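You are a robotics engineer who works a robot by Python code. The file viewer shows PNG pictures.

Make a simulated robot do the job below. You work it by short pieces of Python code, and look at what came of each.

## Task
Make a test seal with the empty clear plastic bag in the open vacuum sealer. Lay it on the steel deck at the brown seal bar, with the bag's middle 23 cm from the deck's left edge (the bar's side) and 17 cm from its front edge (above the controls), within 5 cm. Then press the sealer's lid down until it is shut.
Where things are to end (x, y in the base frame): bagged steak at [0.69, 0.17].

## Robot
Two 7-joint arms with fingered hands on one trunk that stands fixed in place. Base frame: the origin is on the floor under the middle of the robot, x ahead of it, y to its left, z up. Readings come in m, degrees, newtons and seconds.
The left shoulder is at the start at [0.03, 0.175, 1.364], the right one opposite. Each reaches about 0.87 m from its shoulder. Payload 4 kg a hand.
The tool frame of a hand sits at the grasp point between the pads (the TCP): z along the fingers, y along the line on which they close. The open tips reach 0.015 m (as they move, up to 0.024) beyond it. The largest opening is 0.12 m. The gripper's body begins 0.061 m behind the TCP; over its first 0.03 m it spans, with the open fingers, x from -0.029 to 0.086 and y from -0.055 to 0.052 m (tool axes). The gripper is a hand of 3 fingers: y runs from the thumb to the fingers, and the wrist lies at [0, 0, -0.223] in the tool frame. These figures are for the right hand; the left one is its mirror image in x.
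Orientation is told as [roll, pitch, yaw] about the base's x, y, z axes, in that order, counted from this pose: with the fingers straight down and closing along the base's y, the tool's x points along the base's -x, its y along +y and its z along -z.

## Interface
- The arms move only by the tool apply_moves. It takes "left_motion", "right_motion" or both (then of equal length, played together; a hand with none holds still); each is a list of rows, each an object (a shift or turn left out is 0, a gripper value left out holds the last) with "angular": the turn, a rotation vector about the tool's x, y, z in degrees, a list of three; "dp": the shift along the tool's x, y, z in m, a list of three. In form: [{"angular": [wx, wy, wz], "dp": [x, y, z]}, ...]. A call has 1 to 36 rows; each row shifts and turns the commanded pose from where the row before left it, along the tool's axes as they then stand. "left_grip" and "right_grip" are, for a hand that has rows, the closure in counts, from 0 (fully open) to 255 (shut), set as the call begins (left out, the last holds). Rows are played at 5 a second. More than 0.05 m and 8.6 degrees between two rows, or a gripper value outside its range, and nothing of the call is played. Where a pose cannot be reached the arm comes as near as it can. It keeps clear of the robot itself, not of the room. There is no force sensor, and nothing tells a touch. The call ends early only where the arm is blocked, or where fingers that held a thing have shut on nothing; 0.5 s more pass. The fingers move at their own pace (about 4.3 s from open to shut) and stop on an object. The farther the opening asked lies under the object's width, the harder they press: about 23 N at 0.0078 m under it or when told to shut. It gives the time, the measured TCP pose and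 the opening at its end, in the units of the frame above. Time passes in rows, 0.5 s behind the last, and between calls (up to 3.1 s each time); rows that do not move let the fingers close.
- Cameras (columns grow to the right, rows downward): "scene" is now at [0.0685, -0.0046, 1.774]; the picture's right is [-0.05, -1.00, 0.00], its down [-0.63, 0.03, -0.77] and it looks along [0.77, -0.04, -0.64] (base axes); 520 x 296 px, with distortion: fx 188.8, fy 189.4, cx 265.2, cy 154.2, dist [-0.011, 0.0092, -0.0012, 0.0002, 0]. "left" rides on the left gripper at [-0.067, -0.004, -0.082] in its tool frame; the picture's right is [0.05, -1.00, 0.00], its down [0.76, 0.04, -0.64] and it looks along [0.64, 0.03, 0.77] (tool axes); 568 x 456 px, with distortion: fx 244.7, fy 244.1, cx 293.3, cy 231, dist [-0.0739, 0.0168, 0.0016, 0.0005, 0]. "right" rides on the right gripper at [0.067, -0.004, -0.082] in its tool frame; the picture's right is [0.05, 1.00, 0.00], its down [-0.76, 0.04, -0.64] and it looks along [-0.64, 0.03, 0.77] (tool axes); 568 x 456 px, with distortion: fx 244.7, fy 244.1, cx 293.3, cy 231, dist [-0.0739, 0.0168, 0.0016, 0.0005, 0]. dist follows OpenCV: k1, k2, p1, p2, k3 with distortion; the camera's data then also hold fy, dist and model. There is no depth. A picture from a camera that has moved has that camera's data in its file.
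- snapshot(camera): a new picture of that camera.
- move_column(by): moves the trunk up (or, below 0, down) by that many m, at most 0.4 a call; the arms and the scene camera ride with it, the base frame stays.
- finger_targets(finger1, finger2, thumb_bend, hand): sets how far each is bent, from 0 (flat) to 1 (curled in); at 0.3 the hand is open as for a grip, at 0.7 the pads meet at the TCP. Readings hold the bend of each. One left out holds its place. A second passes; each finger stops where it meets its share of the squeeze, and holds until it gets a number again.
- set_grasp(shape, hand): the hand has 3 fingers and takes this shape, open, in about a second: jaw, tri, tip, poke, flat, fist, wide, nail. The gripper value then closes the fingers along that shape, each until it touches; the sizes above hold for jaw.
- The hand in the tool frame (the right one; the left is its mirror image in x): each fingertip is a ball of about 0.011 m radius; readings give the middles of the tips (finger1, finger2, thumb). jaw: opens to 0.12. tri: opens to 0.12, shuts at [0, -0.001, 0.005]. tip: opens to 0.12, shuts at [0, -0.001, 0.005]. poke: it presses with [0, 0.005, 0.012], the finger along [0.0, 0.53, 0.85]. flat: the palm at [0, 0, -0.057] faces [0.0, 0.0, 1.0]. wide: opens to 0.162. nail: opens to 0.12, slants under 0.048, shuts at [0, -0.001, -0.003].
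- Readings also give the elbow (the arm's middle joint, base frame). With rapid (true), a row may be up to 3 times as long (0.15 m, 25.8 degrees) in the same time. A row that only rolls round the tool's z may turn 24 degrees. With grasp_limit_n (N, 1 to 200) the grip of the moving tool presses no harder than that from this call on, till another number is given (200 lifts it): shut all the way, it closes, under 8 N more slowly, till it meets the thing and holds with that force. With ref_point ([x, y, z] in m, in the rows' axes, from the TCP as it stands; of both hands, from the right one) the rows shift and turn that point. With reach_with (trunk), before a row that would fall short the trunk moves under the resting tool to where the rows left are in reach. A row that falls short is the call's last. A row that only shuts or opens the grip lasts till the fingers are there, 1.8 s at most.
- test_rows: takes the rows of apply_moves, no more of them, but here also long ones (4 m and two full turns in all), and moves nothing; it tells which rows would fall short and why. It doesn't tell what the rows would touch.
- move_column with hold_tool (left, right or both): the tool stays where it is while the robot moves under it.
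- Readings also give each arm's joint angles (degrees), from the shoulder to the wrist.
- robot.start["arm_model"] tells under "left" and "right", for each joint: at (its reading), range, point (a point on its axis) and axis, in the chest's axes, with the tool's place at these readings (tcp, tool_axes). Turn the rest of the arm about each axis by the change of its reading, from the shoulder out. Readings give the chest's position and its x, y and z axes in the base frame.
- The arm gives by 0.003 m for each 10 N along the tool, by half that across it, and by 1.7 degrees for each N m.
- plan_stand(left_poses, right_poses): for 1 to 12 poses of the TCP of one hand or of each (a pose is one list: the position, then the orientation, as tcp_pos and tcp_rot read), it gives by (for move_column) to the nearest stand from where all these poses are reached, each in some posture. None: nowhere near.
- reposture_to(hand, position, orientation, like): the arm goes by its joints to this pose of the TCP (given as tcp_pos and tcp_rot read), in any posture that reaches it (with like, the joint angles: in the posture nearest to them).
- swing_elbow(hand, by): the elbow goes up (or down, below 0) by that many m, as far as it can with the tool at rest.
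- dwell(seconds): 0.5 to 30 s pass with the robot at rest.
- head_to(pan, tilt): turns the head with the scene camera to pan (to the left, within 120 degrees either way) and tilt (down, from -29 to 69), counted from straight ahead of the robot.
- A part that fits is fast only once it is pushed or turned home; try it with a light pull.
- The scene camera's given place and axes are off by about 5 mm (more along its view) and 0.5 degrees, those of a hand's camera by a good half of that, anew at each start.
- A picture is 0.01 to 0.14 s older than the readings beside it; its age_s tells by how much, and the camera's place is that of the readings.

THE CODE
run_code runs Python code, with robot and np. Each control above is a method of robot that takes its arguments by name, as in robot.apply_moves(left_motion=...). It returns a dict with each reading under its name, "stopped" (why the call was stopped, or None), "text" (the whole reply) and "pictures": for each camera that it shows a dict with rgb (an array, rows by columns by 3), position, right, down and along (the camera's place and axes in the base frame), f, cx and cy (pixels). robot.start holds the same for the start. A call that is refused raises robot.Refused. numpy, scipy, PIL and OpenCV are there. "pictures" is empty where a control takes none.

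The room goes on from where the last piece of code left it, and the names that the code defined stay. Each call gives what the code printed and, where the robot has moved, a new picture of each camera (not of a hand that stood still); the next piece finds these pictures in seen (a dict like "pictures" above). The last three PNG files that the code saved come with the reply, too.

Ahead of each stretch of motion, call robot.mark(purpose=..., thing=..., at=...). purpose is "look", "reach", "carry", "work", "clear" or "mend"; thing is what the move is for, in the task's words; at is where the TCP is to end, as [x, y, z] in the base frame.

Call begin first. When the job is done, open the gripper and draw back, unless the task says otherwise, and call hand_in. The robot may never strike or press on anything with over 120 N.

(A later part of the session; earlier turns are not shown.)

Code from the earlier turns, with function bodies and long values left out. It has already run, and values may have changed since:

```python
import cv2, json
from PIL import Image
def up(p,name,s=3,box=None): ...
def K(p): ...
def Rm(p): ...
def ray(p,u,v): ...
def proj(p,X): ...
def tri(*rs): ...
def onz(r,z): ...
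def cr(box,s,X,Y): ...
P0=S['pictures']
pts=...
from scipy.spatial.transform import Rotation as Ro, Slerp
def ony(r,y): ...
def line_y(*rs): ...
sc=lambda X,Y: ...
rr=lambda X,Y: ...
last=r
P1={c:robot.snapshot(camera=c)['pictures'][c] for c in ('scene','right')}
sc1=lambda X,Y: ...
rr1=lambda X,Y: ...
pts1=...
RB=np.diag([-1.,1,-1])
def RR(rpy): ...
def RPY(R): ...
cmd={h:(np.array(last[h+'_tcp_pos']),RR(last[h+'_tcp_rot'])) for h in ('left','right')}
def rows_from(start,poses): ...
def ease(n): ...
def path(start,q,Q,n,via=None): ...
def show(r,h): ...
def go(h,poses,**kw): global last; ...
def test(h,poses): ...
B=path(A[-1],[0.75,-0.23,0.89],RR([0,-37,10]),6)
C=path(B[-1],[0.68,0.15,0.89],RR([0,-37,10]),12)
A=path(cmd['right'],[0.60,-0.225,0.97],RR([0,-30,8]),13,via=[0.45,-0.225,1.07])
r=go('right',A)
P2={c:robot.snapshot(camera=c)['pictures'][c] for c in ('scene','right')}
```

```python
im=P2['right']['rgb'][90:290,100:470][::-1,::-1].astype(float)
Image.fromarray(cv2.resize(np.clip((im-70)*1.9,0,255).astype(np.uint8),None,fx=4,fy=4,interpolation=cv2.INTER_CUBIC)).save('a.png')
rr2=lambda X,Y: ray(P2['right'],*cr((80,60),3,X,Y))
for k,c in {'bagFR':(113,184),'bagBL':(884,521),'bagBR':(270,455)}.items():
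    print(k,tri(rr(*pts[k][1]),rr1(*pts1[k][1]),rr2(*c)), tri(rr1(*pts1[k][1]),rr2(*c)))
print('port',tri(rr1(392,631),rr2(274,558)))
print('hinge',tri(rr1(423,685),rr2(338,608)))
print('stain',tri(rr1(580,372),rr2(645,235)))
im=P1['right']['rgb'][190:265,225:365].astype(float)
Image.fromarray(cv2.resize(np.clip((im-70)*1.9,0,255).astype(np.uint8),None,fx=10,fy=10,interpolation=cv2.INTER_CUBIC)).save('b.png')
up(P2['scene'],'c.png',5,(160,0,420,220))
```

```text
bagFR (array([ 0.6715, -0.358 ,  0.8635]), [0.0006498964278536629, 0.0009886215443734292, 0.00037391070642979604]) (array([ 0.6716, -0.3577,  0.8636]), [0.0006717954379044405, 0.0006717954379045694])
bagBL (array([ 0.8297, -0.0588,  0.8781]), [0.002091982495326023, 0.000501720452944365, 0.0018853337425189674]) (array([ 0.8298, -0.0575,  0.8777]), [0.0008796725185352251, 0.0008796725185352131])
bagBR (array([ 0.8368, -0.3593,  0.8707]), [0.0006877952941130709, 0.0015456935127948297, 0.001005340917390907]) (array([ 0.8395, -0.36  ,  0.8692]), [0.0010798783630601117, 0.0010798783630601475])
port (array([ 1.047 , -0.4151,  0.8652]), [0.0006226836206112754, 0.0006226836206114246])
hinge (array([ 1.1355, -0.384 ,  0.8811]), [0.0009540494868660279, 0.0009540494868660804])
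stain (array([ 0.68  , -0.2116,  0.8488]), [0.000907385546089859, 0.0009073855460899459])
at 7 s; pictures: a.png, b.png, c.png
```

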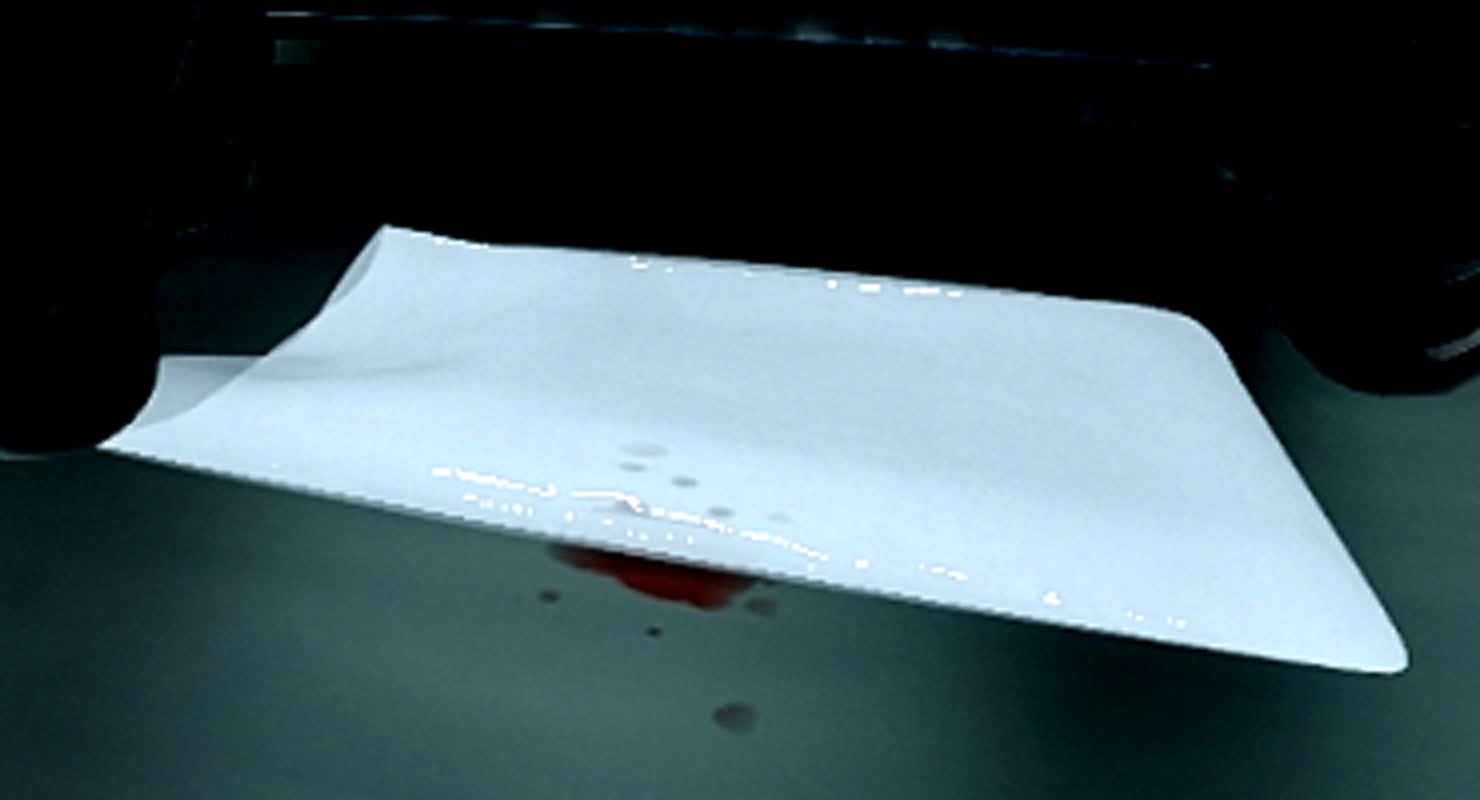

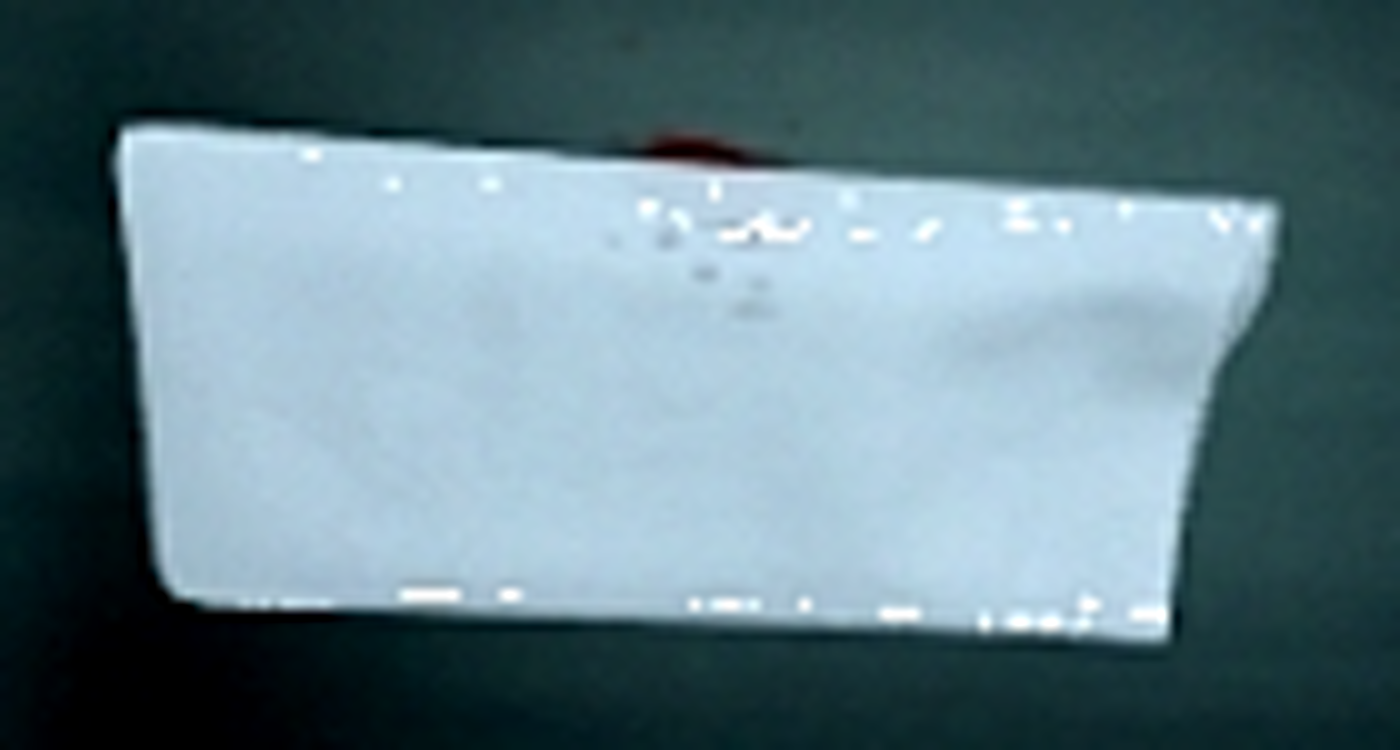

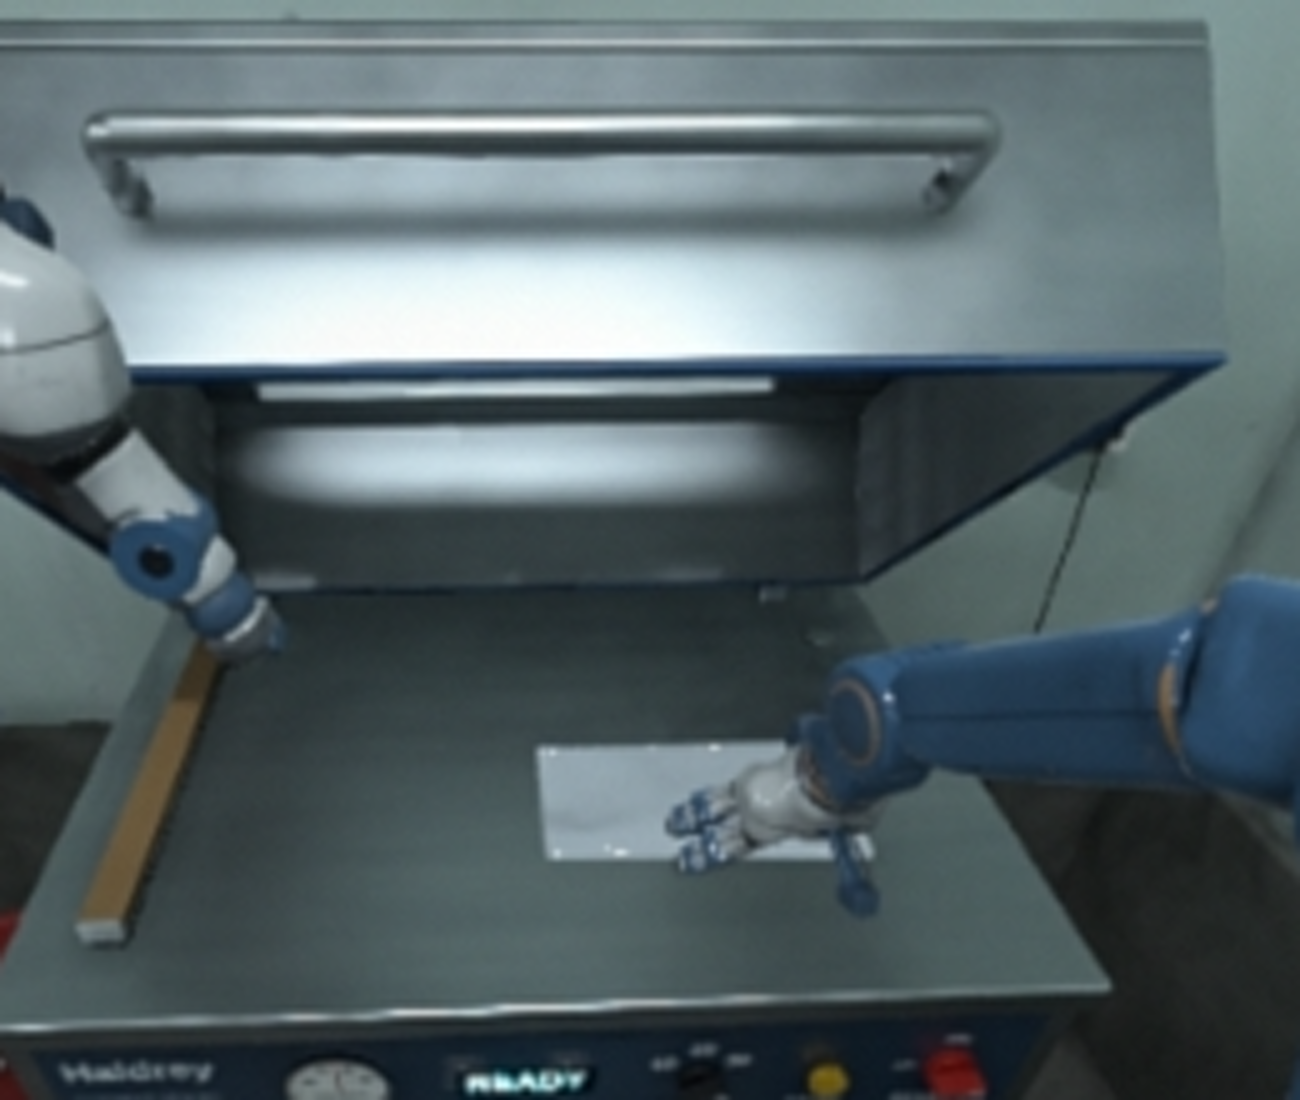

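```python
ra=lambda X,Y: ray(P2['right'],469-((X+.5)/4-.5),289-((Y+.5)/4-.5))
rb=lambda X,Y: ray(P1['right'],*cr((225,190),10,X,Y))
for n,a,b in [('deck',(735,717),(630,40)),('deck',(548,597),(795,127)),('deck',(762,606),(620,142)),('bag',(643,450),(752,309)),('bag',(684,481),(706,273)),('bag',(721,511),(668,240)),('bag',(779,517),(612,241)),('bag',(632,467),(760,285)),('FR',(1412,675),(116,122)),('BL',(384,225),(1172,642)),('BR',(1203,320),(168,596))]:
    X,e=tri(ra(*a),rb(*b));print(n,X,np.round(e,4))
sc2=lambda X,Y: ray(P2['scene'],*cr((160,0),5,X,Y))
print('lid low R',tri(sc(1153,333),rr(88,562),sc2(1225,353)))
print('lid top R',tri(sc(1141,96),sc2(1208,45)))
print('handle R',tri(rr(315,719),sc2(982,131)))
print('lid back R',tri(rr1(336,689),sc2(868,580)))
```

```text
deck [ 0.6476 -0.2262  0.8513] [0.0002 0.0002]
deck [ 0.6674 -0.1818  0.857 ] [0.0011 0.0011]
deck [ 0.6769 -0.2275  0.8545] [0.0003 0.0003]
bag [ 0.726  -0.1888  0.8595] [0.001 0.001]
bag [ 0.7153 -0.2022  0.8585] [0.0008 0.0008]
bag [ 0.7057 -0.2133  0.8576] [0.0004 0.0004]
bag [ 0.7073 -0.2281  0.8569] [0.0007 0.0007]
bag [ 0.7185 -0.1874  0.8586] [0.0007 0.0007]
FR [ 0.6706 -0.3579  0.8641] [0.0006 0.0006]
BL [ 0.8329 -0.0563  0.8757] [0.0002 0.0002]
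BR [ 0.8357 -0.3591  0.8685] [0.0026 0.0026]
lid low R (array([ 0.6791, -0.4815,  1.2976]), [0.002859718751148183, 0.0017439768677233178, 0.0011950487494065923])
lid top R (array([ 0.8068, -0.4778,  1.4486]), [0.0011384963367023035, 0.00113849633670223])
handle R (array([ 0.7011, -0.2995,  1.4138]), [0.002354402890568322, 0.0023544028905682093])
lid back R (array([ 1.0802, -0.4718,  0.9263]), [0.000330362027700561, 0.00033036202770104237])
at 7 s; pictures: none, as the robot has not moved
```

```python
from scipy.optimize import brentq
tipsR=np.array(last['right_fingertips'])
def Rdrag(a): return Ro.from_euler('z',10,degrees=True).as_matrix()@Ro.from_euler('x',a,degrees=True).as_matrix()@RR([0,-36,0])
a=brentq(lambda a:(Rdrag(a)@(tipsR[0]-tipsR[2]))[2],-20,20); RD=Rdrag(a); print(a,RPY(RD),tipsR@RD.T)
off=RD@((tipsR[0]+tipsR[2])/2)-np.array([0,0,0.011])
def tcp_for(c): return np.array(c)-off
print('cam corner above tips',(RD@np.array([0.086,-0.02,-0.061])-off))
B=path(cmd['right'],tcp_for([0.750,-0.218,0.886]),RD,8,via=[0.72,-0.22,0.96])
C=path((tcp_for([0.750,-0.218,0.86]),RD),tcp_for([0.689,0.160,0.86]),RD,20)
test('right',B+[(tcp_for([0.750,-0.218,0.86]),RD)]+C)
def tips(r,h):
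    return np.array(r[h+'_tcp_pos'])+np.array(r[h+'_fingertips'])@RR(r[h+'_tcp_rot']).T
```

```text
4.3657688653088496 [  5.3909 -35.8793   6.8344] [[-0.0214  0.0676 -0.008 ]
 [ 0.0029  0.0715  0.0099]
 [ 0.0149 -0.0698 -0.008 ]]
cam corner above tips [-0.0971 -0.0368  0.0163]
every row is in reach
right fingertips at the last pose, as now bent (base frame): [[0.67, 0.229, 0.871], [0.694, 0.232, 0.888], [0.706, 0.091, 0.871]]
at 7 s; pictures: scene
```

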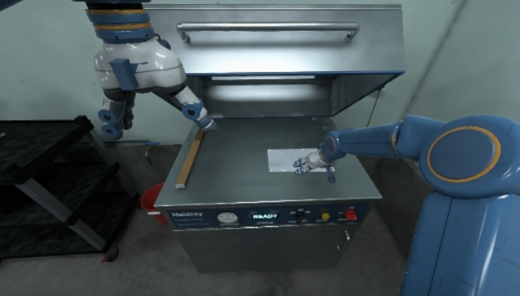

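```python
robot.mark(purpose="reach",thing="empty clear plastic bag",at=[float(x) for x in tcp_for([0.750,-0.218,0.872])])
r=go('right',B); print(tips(r,'right'))
P3=r['pictures']; up(P3['right']['rgb'][::-1,::-1],'a.png',2.4)
```

```text
stopped None clock 9.3
  tcp_pos [0.752, -0.216, 0.9044]
  tcp_rot [5.4, -36.0, 6.6]
  finger_gap 0.1199
  bend [0.3, 0.3, 0.3]
  fingertips [[0.0154, 0.0695, 0.0053], [-0.015, 0.0705, 0.0053], [-0.0006, -0.0717, 0.0036]]
  joint angles [10.8, 59.7, 10.1, 55.0, -21.4, 31.3, -98.3]
  elbow [0.3321, -0.2685, 1.1752]
  chest [0.0, -0.0008, 1.0656] cmd [ 0.7532 -0.2169  0.905 ] [  5.3909 -35.8793   6.8344] err [-0.0012  0.0009 -0.0006]
[[ 0.7309 -0.1483  0.8964]
 [ 0.7551 -0.1445  0.9143]
 [ 0.7667 -0.2858  0.8964]]
Traceback (most recent call last):
  File "code11", line 4, in <module>
    P3=r['pictures']; up(P3['right']['rgb'][::-1,::-1],'a.png',2.4)
                         ~~^^^^^^^^^
KeyError: 'right'
at 9 s; pictures: scene, right
```

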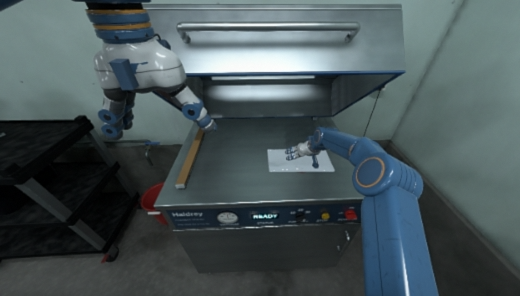

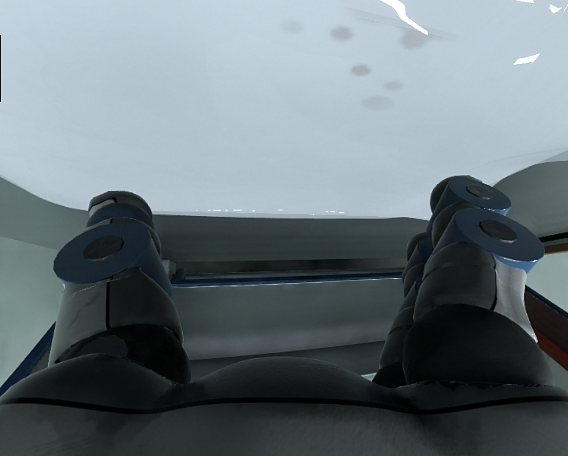

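```python
P3=dict(seen)
for a_,b_ in [((643,450),(378,103)),((684,481),(360,70)),((721,511),(342,33)),((632,467),(393,86))]:
    print(tri(ra(*a_),ray(P3['right'],*b_)))
zc=0.886
for z in (0.878,0.873,0.868,0.863):
    r=go('right',[(tcp_for([0.750,-0.218,z]),RD)]); zc=z
    t=tips(r,'right'); print(z,t[:,2]-0.011)
    if (t[0,2]+t[2,2])/2-0.011-z>0.0012 or r['stopped']: break
```

```text
(array([ 0.7203, -0.1892,  0.8628]), [9.550482523204244e-05, 9.550482523166775e-05])
(array([ 0.7077, -0.2031,  0.8634]), [0.00020648890536235665, 0.00020648890536242325])
(array([ 0.697 , -0.214 ,  0.8639]), [0.00019637547291409107, 0.00019637547291402575])
(array([ 0.7117, -0.1885,  0.8628]), [9.159419375650943e-05, 9.159419375643831e-05])
stopped None clock 10.0
  tcp_pos [0.7536, -0.2173, 0.8977]
  tcp_rot [5.4, -36.0, 6.6]
  finger_gap 0.1199
  bend [0.3, 0.3, 0.3]
  fingertips [[0.0154, 0.0695, 0.0053], [-0.015, 0.0705, 0.0053], [-0.0006, -0.0717, 0.0036]]
  joint angles [11.2, 60.4, 10.1, 55.0, -21.5, 30.5, -98.5]
  elbow [0.3337, -0.2686, 1.1705]
  chest [0.0001, -0.0008, 1.0656] cmd [ 0.7532 -0.2169  0.897 ] [  5.3909 -35.8793   6.8344] err [ 0.0004 -0.0004  0.0007]
0.878 [0.8787 0.8966 0.8787]
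stopped None clock 10.7
  tcp_pos [0.7531, -0.2167, 0.8915]
  tcp_rot [5.4, -36.0, 6.6]
  finger_gap 0.1199
  bend [0.3, 0.3, 0.3]
  fingertips [[0.0154, 0.0695, 0.0053], [-0.015, 0.0705, 0.0053], [-0.0006, -0.0717, 0.0036]]
  joint angles [11.3, 60.9, 10.1, 54.9, -21.5, 30.1, -98.6]
  elbow [0.3336, -0.2707, 1.171]
  chest [0.0, -0.0007, 1.0656] cmd [ 0.7532 -0.2169  0.892 ] [  5.3909 -35.8793   6.8344] err [-0.0001  0.0002 -0.0005]
0.873 [0.8725 0.8904 0.8725]
stopped None clock 11.4
  tcp_pos [0.7537, -0.2155, 0.8876]
  tcp_rot [5.4, -36.0, 6.6]
  finger_gap 0.1199
  bend [0.3, 0.3, 0.3]
  fingertips [[0.0154, 0.0695, 0.0053], [-0.015, 0.0705, 0.0053], [-0.0006, -0.0717, 0.0036]]
  joint angles [11.3, 61.3, 10.0, 55.0, -21.6, 29.6, -98.5]
  elbow [0.3354, -0.2719, 1.1693]
  chest [0.0, -0.0007, 1.0656] cmd [ 0.7532 -0.2169  0.887 ] [  5.3909 -35.8793   6.8344] err [0.0005 0.0014 0.0006]
0.868 [0.8686 0.8865 0.8686]
stopped None clock 12.1
  tcp_pos [0.7537, -0.2161, 0.8827]
  tcp_rot [5.4, -36.0, 6.6]
  finger_gap 0.1199
  bend [0.3, 0.3, 0.3]
  fingertips [[0.0154, 0.0695, 0.0053], [-0.015, 0.0705, 0.0053], [-0.0006, -0.0717, 0.0036]]
  joint angles [11.5, 61.7, 10.0, 55.2, -21.7, 29.0, -98.5]
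  elbow [0.3379, -0.2672, 1.1634]
  chest [0.0, -0.0007, 1.0656] cmd [ 0.7532 -0.2169  0.882 ] [  5.3909 -35.8793   6.8344] err [0.0005 0.0008 0.0007]
0.863 [0.8637 0.8816 0.8637]
at 12 s; pictures: scene, right
```

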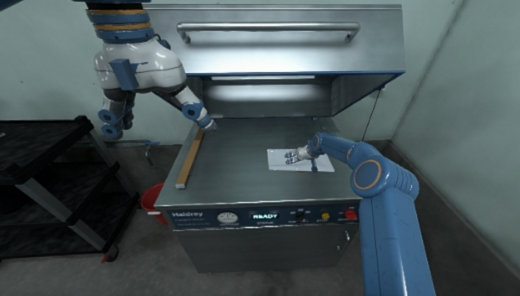

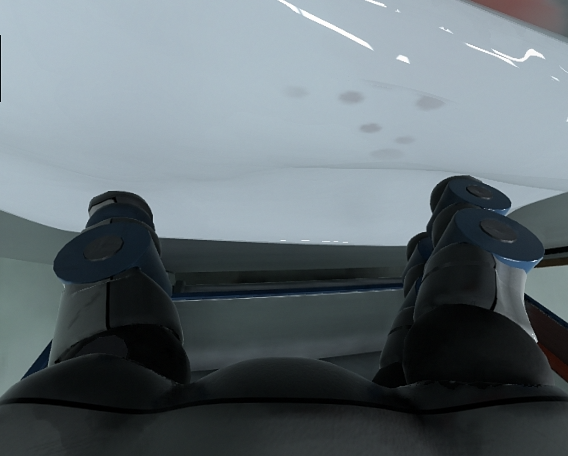

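```python
P4=dict(seen)
def blob(p,u,v,w,h):
    g=p['rgb'].astype(float)[:,:,1:].mean(2); u=int(round(u));v=int(round(v))
    s=g[v-h:v+h+1,u-w:u+w+1]; bg=np.median(np.r_[s[0],s[-1],s[:,0],s[:,-1]]); d=bg-s; d=np.clip(d-0.35*d.max(),0,None)
    Y,X=np.mgrid[v-h:v+h+1,u-w:u+w+1]; return (d*X).sum()/d.sum(),(d*Y).sum()/d.sum()
ua=lambda X,Y:(469-((X+.5)/4-.5),289-((Y+.5)/4-.5))
for a_,b_,c_ in [((643,450),(378,103),(386,153)),((684,481),(360,70),(371,128)),((721,511),(342,33),(351,97)),((632,467),(393,86),(404,140)),((779,517),(291,27),(295,92))]:
    u2=blob(P2['right'],*ua(*a_),7,3);u3=blob(P3['right'],*b_,17,9);u4=blob(P4['right'],*c_,17,7)
    r2,r3,r4=ray(P2['right'],*u2),ray(P3['right'],*u3),ray(P4['right'],*u4)
    print(tri(r2,r3)[0],tri(r2,r4)[0],tri(r3,r4)[0])
print(P4['right']['position'],P3['right']['position'])
print(proj(P4['right'],tips(last,'right')))
im=P4['right']['rgb'][0:300][::-1,::-1].astype(float)
Image.fromarray(cv2.resize(np.clip((im-110)*2.4,0,255).astype(np.uint8),None,fx=2.5,fy=2.5,interpolation=cv2.INTER_CUBIC)).save('a.png')
up(P4['scene'],'b.png',10,(250,120,370,190)); up(P3['scene'],'c.png',10,(250,120,370,190))
```

```text
[ 0.7202 -0.1902  0.8627] [ 0.7185 -0.1905  0.8633] [ 0.7217 -0.1885  0.8606]
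[ 0.7076 -0.2031  0.8632] [ 0.7062 -0.2034  0.8636] [ 0.7101 -0.2011  0.8599]
[ 0.6977 -0.2138  0.8631] [ 0.6952 -0.2143  0.8645] [ 0.6999 -0.212   0.8595]
[ 0.7097 -0.1904  0.8653] [ 0.7092 -0.1904  0.8646] [ 0.7136 -0.1867  0.8601]
[ 0.6983 -0.2275  0.8633] [ 0.6923 -0.2283  0.8677] [ 0.7013 -0.2259  0.8589]
[ 0.6534 -0.2391  0.9068] [ 0.6539 -0.2396  0.9298]
[[456.4105 205.1024]
 [430.2608 254.6672]
 [133.9017 222.419 ]]
at 12 s; pictures: a.png, b.png, c.png
```

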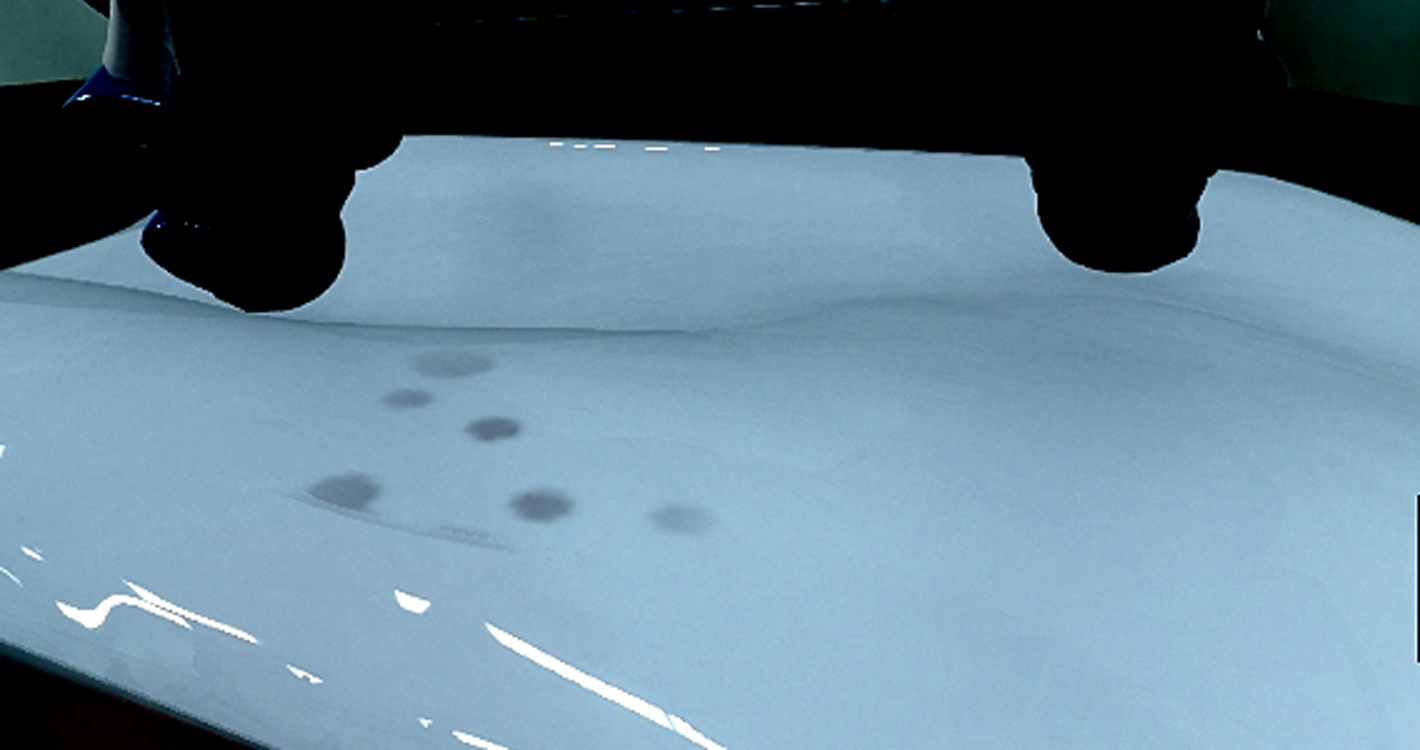

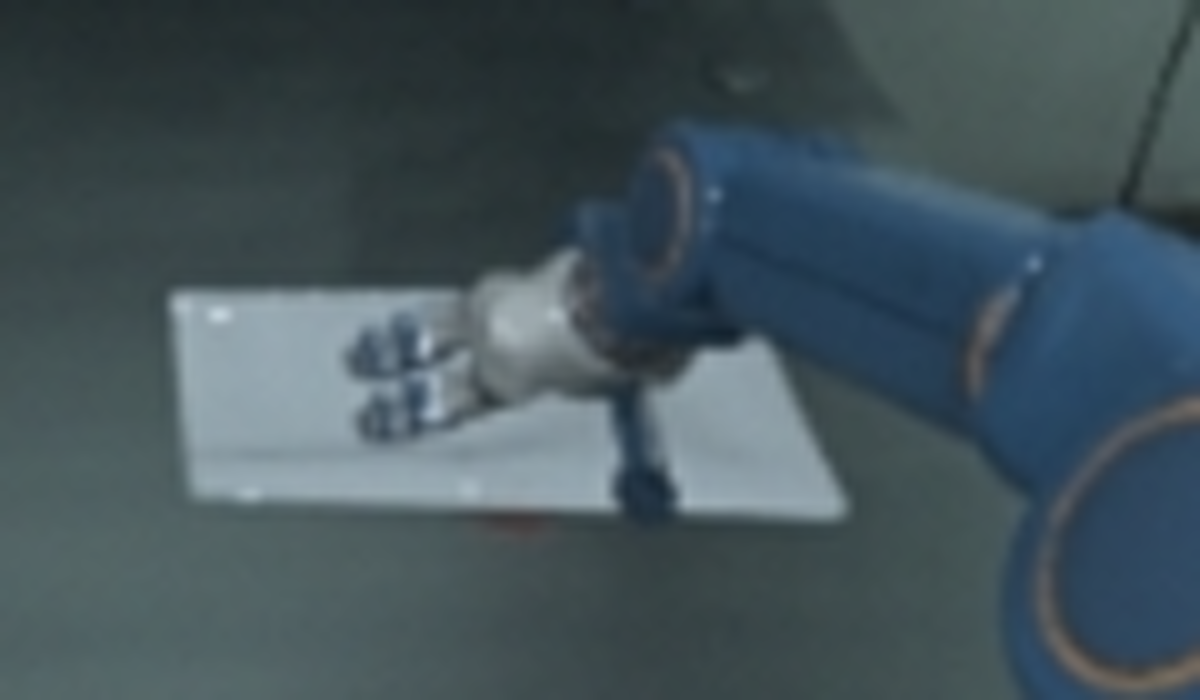

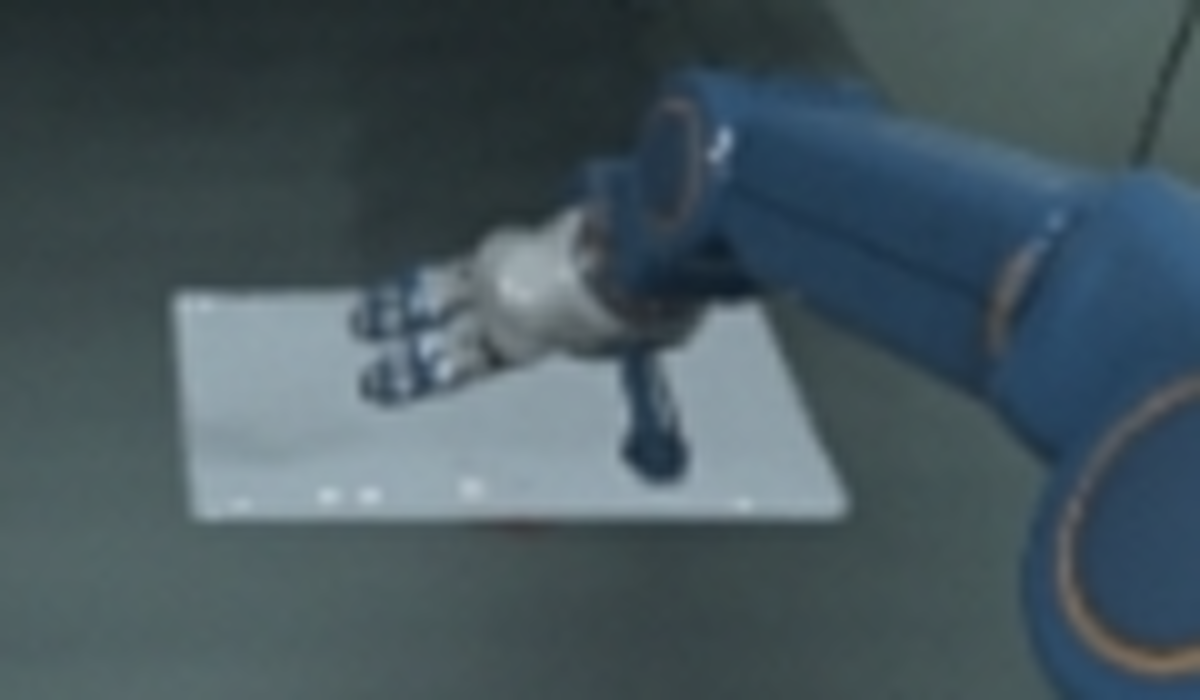

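```python
c0=np.array([0.750,-0.218,0.860]); c1=c0+np.array([-0.062,0.378,0])
robot.mark(purpose="carry",thing="empty clear plastic bag",at=[float(x) for x in tcp_for(c1)])
r=go('right',[(tcp_for(c0),RD)]); print(tips(r,'right')[:,2]-0.011)
P5={c:robot.snapshot(camera=c)['pictures'][c] for c in ('scene','right')}
up(P5['scene'],'b.png',10,(250,120,370,190))
```

```text
stopped None clock 12.8
  tcp_pos [0.7525, -0.2161, 0.8795]
  tcp_rot [5.2, -36.1, 6.9]
  finger_gap 0.1199
  bend [0.3, 0.3, 0.3]
  fingertips [[0.0154, 0.0695, 0.0053], [-0.015, 0.0705, 0.0053], [-0.0006, -0.0717, 0.0036]]
  joint angles [11.5, 61.8, 9.8, 55.3, -21.8, 28.6, -98.5]
  elbow [0.3337, -0.2705, 1.1627]
  chest [-0.0002, -0.0006, 1.0656] cmd [ 0.7532 -0.2169  0.879 ] [  5.3909 -35.8793   6.8344] err [-0.0007  0.0008  0.0005]
[0.8603 0.8782 0.8607]
at 13 s; pictures: scene, b.png
```

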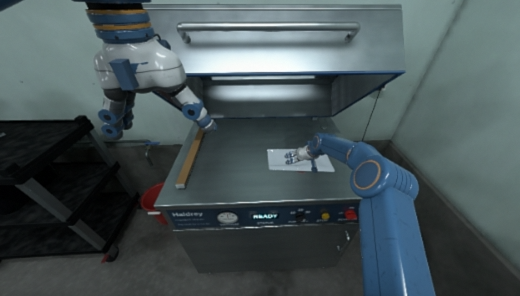

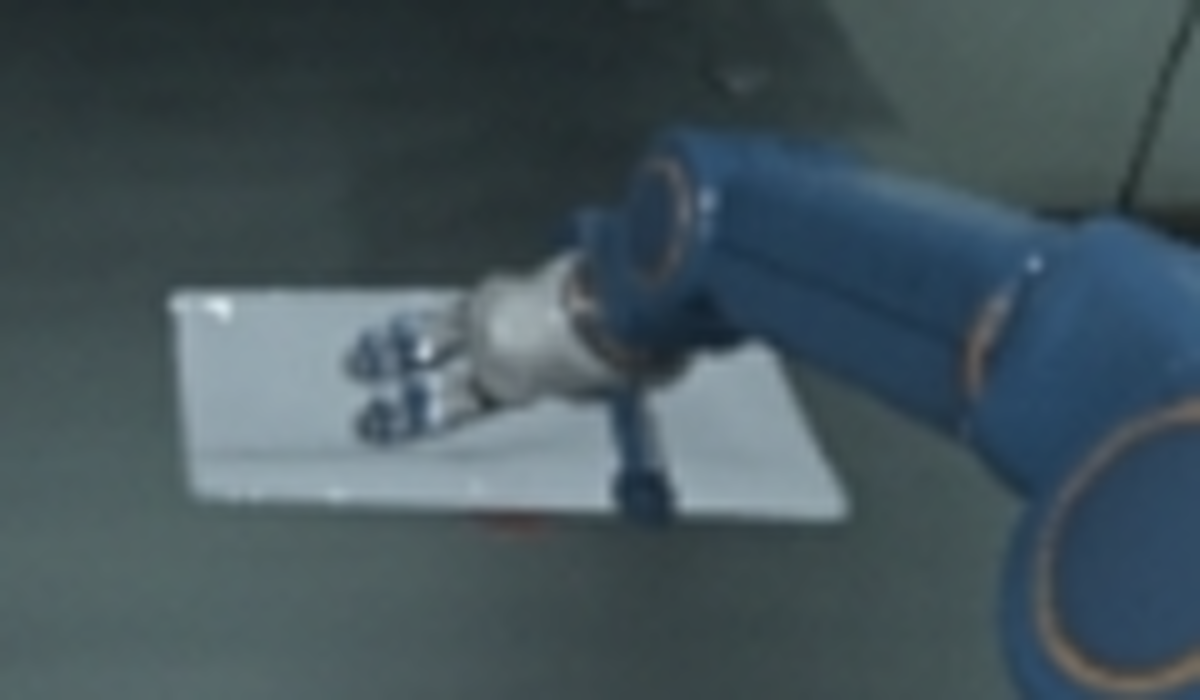

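```python
r=go('right',path(cmd['right'],tcp_for(c0+(c1-c0)*0.18),RD,6)); print(tips(r,'right')[:,2]-0.011)
P6={c:robot.snapshot(camera=c)['pictures'][c] for c in ('scene','right')}
up(P6['scene'],'b.png',10,(230,120,350,190))
```

```text
stopped None clock 14.3
  tcp_pos [0.741, -0.148, 0.8793]
  tcp_rot [4.9, -36.1, 6.9]
  finger_gap 0.1196
  bend [0.3, 0.3, 0.27]
  fingertips [[0.0154, 0.0695, 0.0053], [-0.015, 0.0705, 0.0053], [-0.0006, -0.0717, 0.0036]]
  joint angles [2.6, 60.3, 3.2, 62.6, -23.5, 23.4, -87.9]
  elbow [0.3363, -0.2293, 1.1886]
  chest [-0.0002, -0.0007, 1.0656] cmd [ 0.7421 -0.1489  0.879 ] [  5.3909 -35.8793   6.8344] err [-0.0011  0.0009  0.0003]
[0.8598 0.8777 0.8608]
at 14 s; pictures: scene, right, b.png
```

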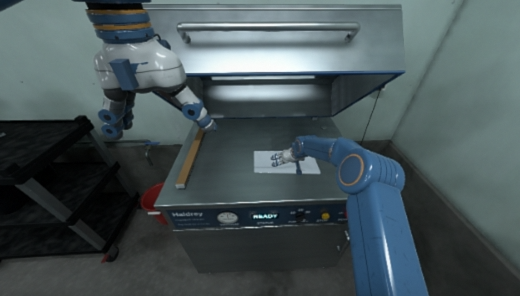

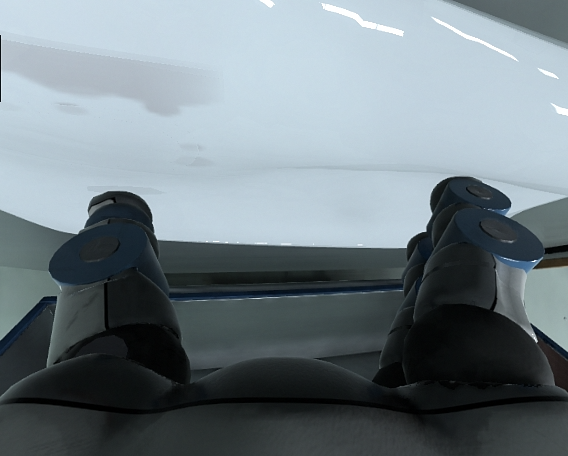

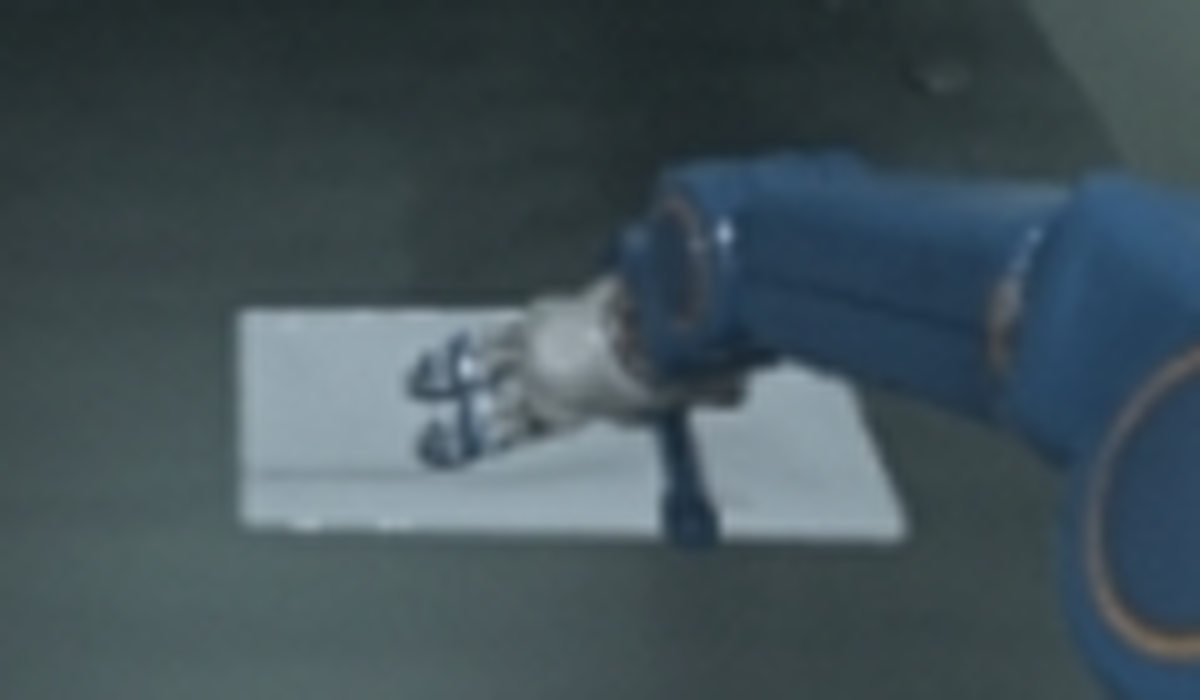

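```python
for n,a_ in [('deckFL',(218,824)),('deckFR',(1129,790)),('bar bottom L',(307,754)),('bar bottom R',(341,753))]: print(n,onz(sc1(*a_),0.86))
print('bar top L',tri(sc(269,720),sc1(303,738),rr(929,302)));print('bar top R',tri(sc(303,720),sc1(339,737),rr(900,301)))
print('bar top L',tri(sc(269,720),sc1(303,738)));print('bar top R',tri(sc(303,720),sc1(339,737)))
s6=lambda X,Y: ray(P6['scene'],*cr((230,120),10,X,Y))
for a_,z in [((238,310),0.88),((242,526),0.89),((908,541),0.865)]: print(onz(s6(*a_),z))
up(P6['scene'],'a.png',10,(150,115,260,215)); up(P0['right'],'b.png',10,(390,115,490,215)); up(P6['right']['rgb'][130:330,400:][::-1,::-1],'c.png',5)
```

```text
deckFL [0.5254 0.4015 0.86  ]
deckFR [ 0.519  -0.4987  0.86  ]
bar bottom L [0.6099 0.3425 0.86  ]
bar bottom R [0.6096 0.307  0.86  ]
bar top L (array([0.6019, 0.3318, 0.8901]), [0.0036706605750427375, 0.003981998428984399, 0.007557246452121545])
bar top R (array([0.6041, 0.2982, 0.8864]), [0.003183092308965759, 0.003672757572484939, 0.006651924758443253])
bar top L (array([0.6035, 0.3345, 0.8921]), [0.0005067911254588025, 0.0005067911254589773])
bar top R (array([0.6021, 0.2988, 0.8927]), [0.0005691983132204357, 0.0005691983132203837])
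[0.823  0.0163 0.88  ]
[0.6582 0.0148 0.89  ]
[ 0.6579 -0.2852  0.865 ]
at 14 s; pictures: a.png, b.png, c.png
```

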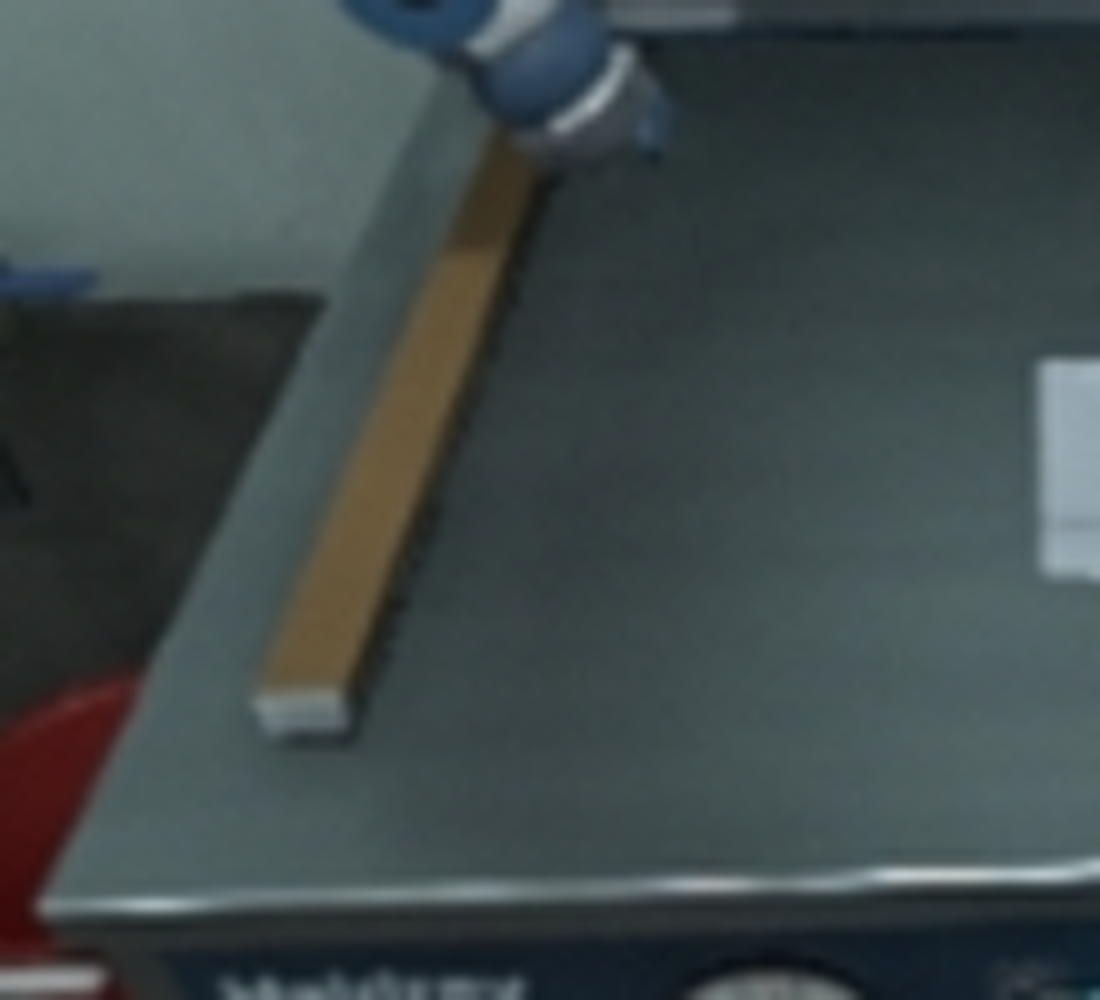

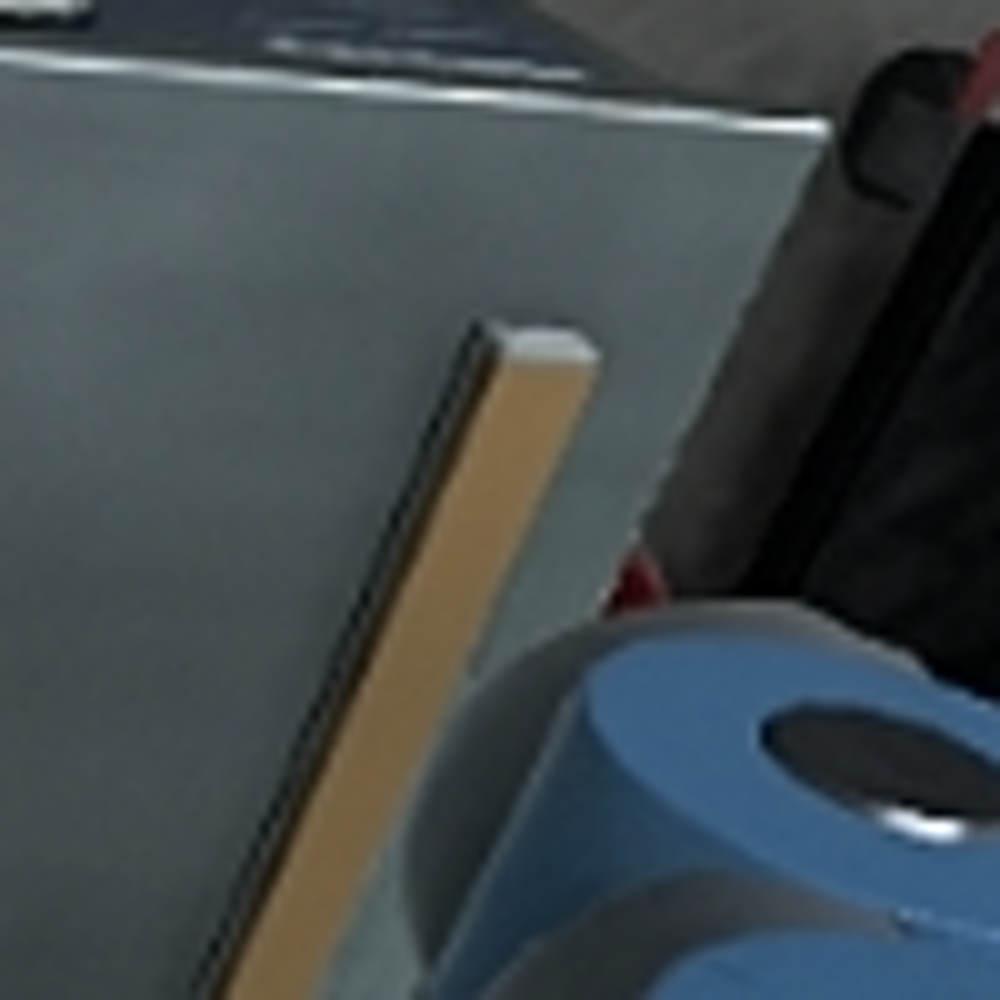

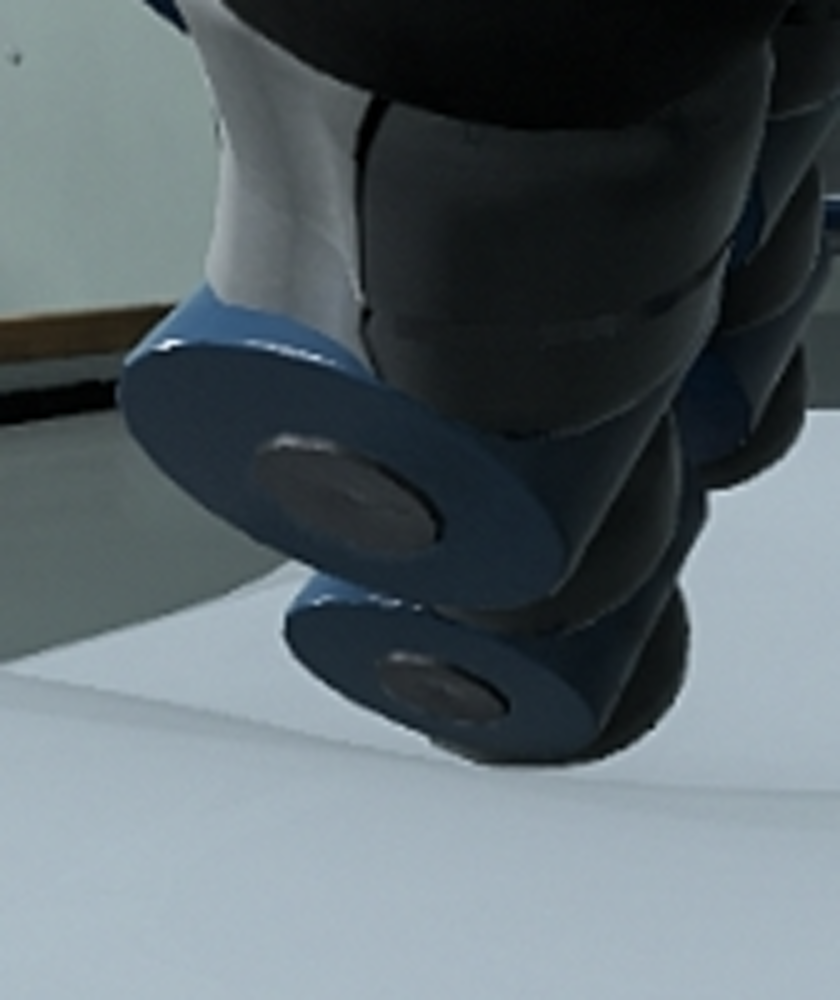

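```python
cnow=c0+(c1-c0)*0.18; c2=cnow+np.array([-0.050,0.286,0.0004])
robot.mark(purpose="carry",thing="empty clear plastic bag",at=[float(x) for x in tcp_for(c2)])
r=go('right',path(cmd['right'],tcp_for(c2),RD,18)); print(tips(r,'right'))
P7={c:robot.snapshot(camera=c)['pictures'][c] for c in ('scene','right')}
up(P7['scene'],'b.png',9,(150,115,300,215))
```

```text
stopped None clock 18.4
  tcp_pos [0.6911, 0.1374, 0.8807]
  tcp_rot [4.7, -36.3, 7.2]
  finger_gap 0.1173
  bend [0.3, 0.3, 0.32]
  fingertips [[0.0154, 0.0695, 0.0053], [-0.015, 0.0705, 0.0053], [0.0005, -0.0644, 0.007]]
  joint angles [-33.3, 74.3, -16.6, 54.8, -20.0, 26.5, -56.6]
  elbow [0.3138, -0.034, 1.1777]
  chest [0.0005, 0.0004, 1.0645] cmd [0.6921 0.1371 0.8794] [  5.3909 -35.8793   6.8344] err [-0.001   0.0003  0.0013]
[[0.6698 0.205  0.8719]
 [0.6939 0.209  0.89  ]
 [0.7059 0.0752 0.8705]]
at 18 s; pictures: scene, right, b.png
```

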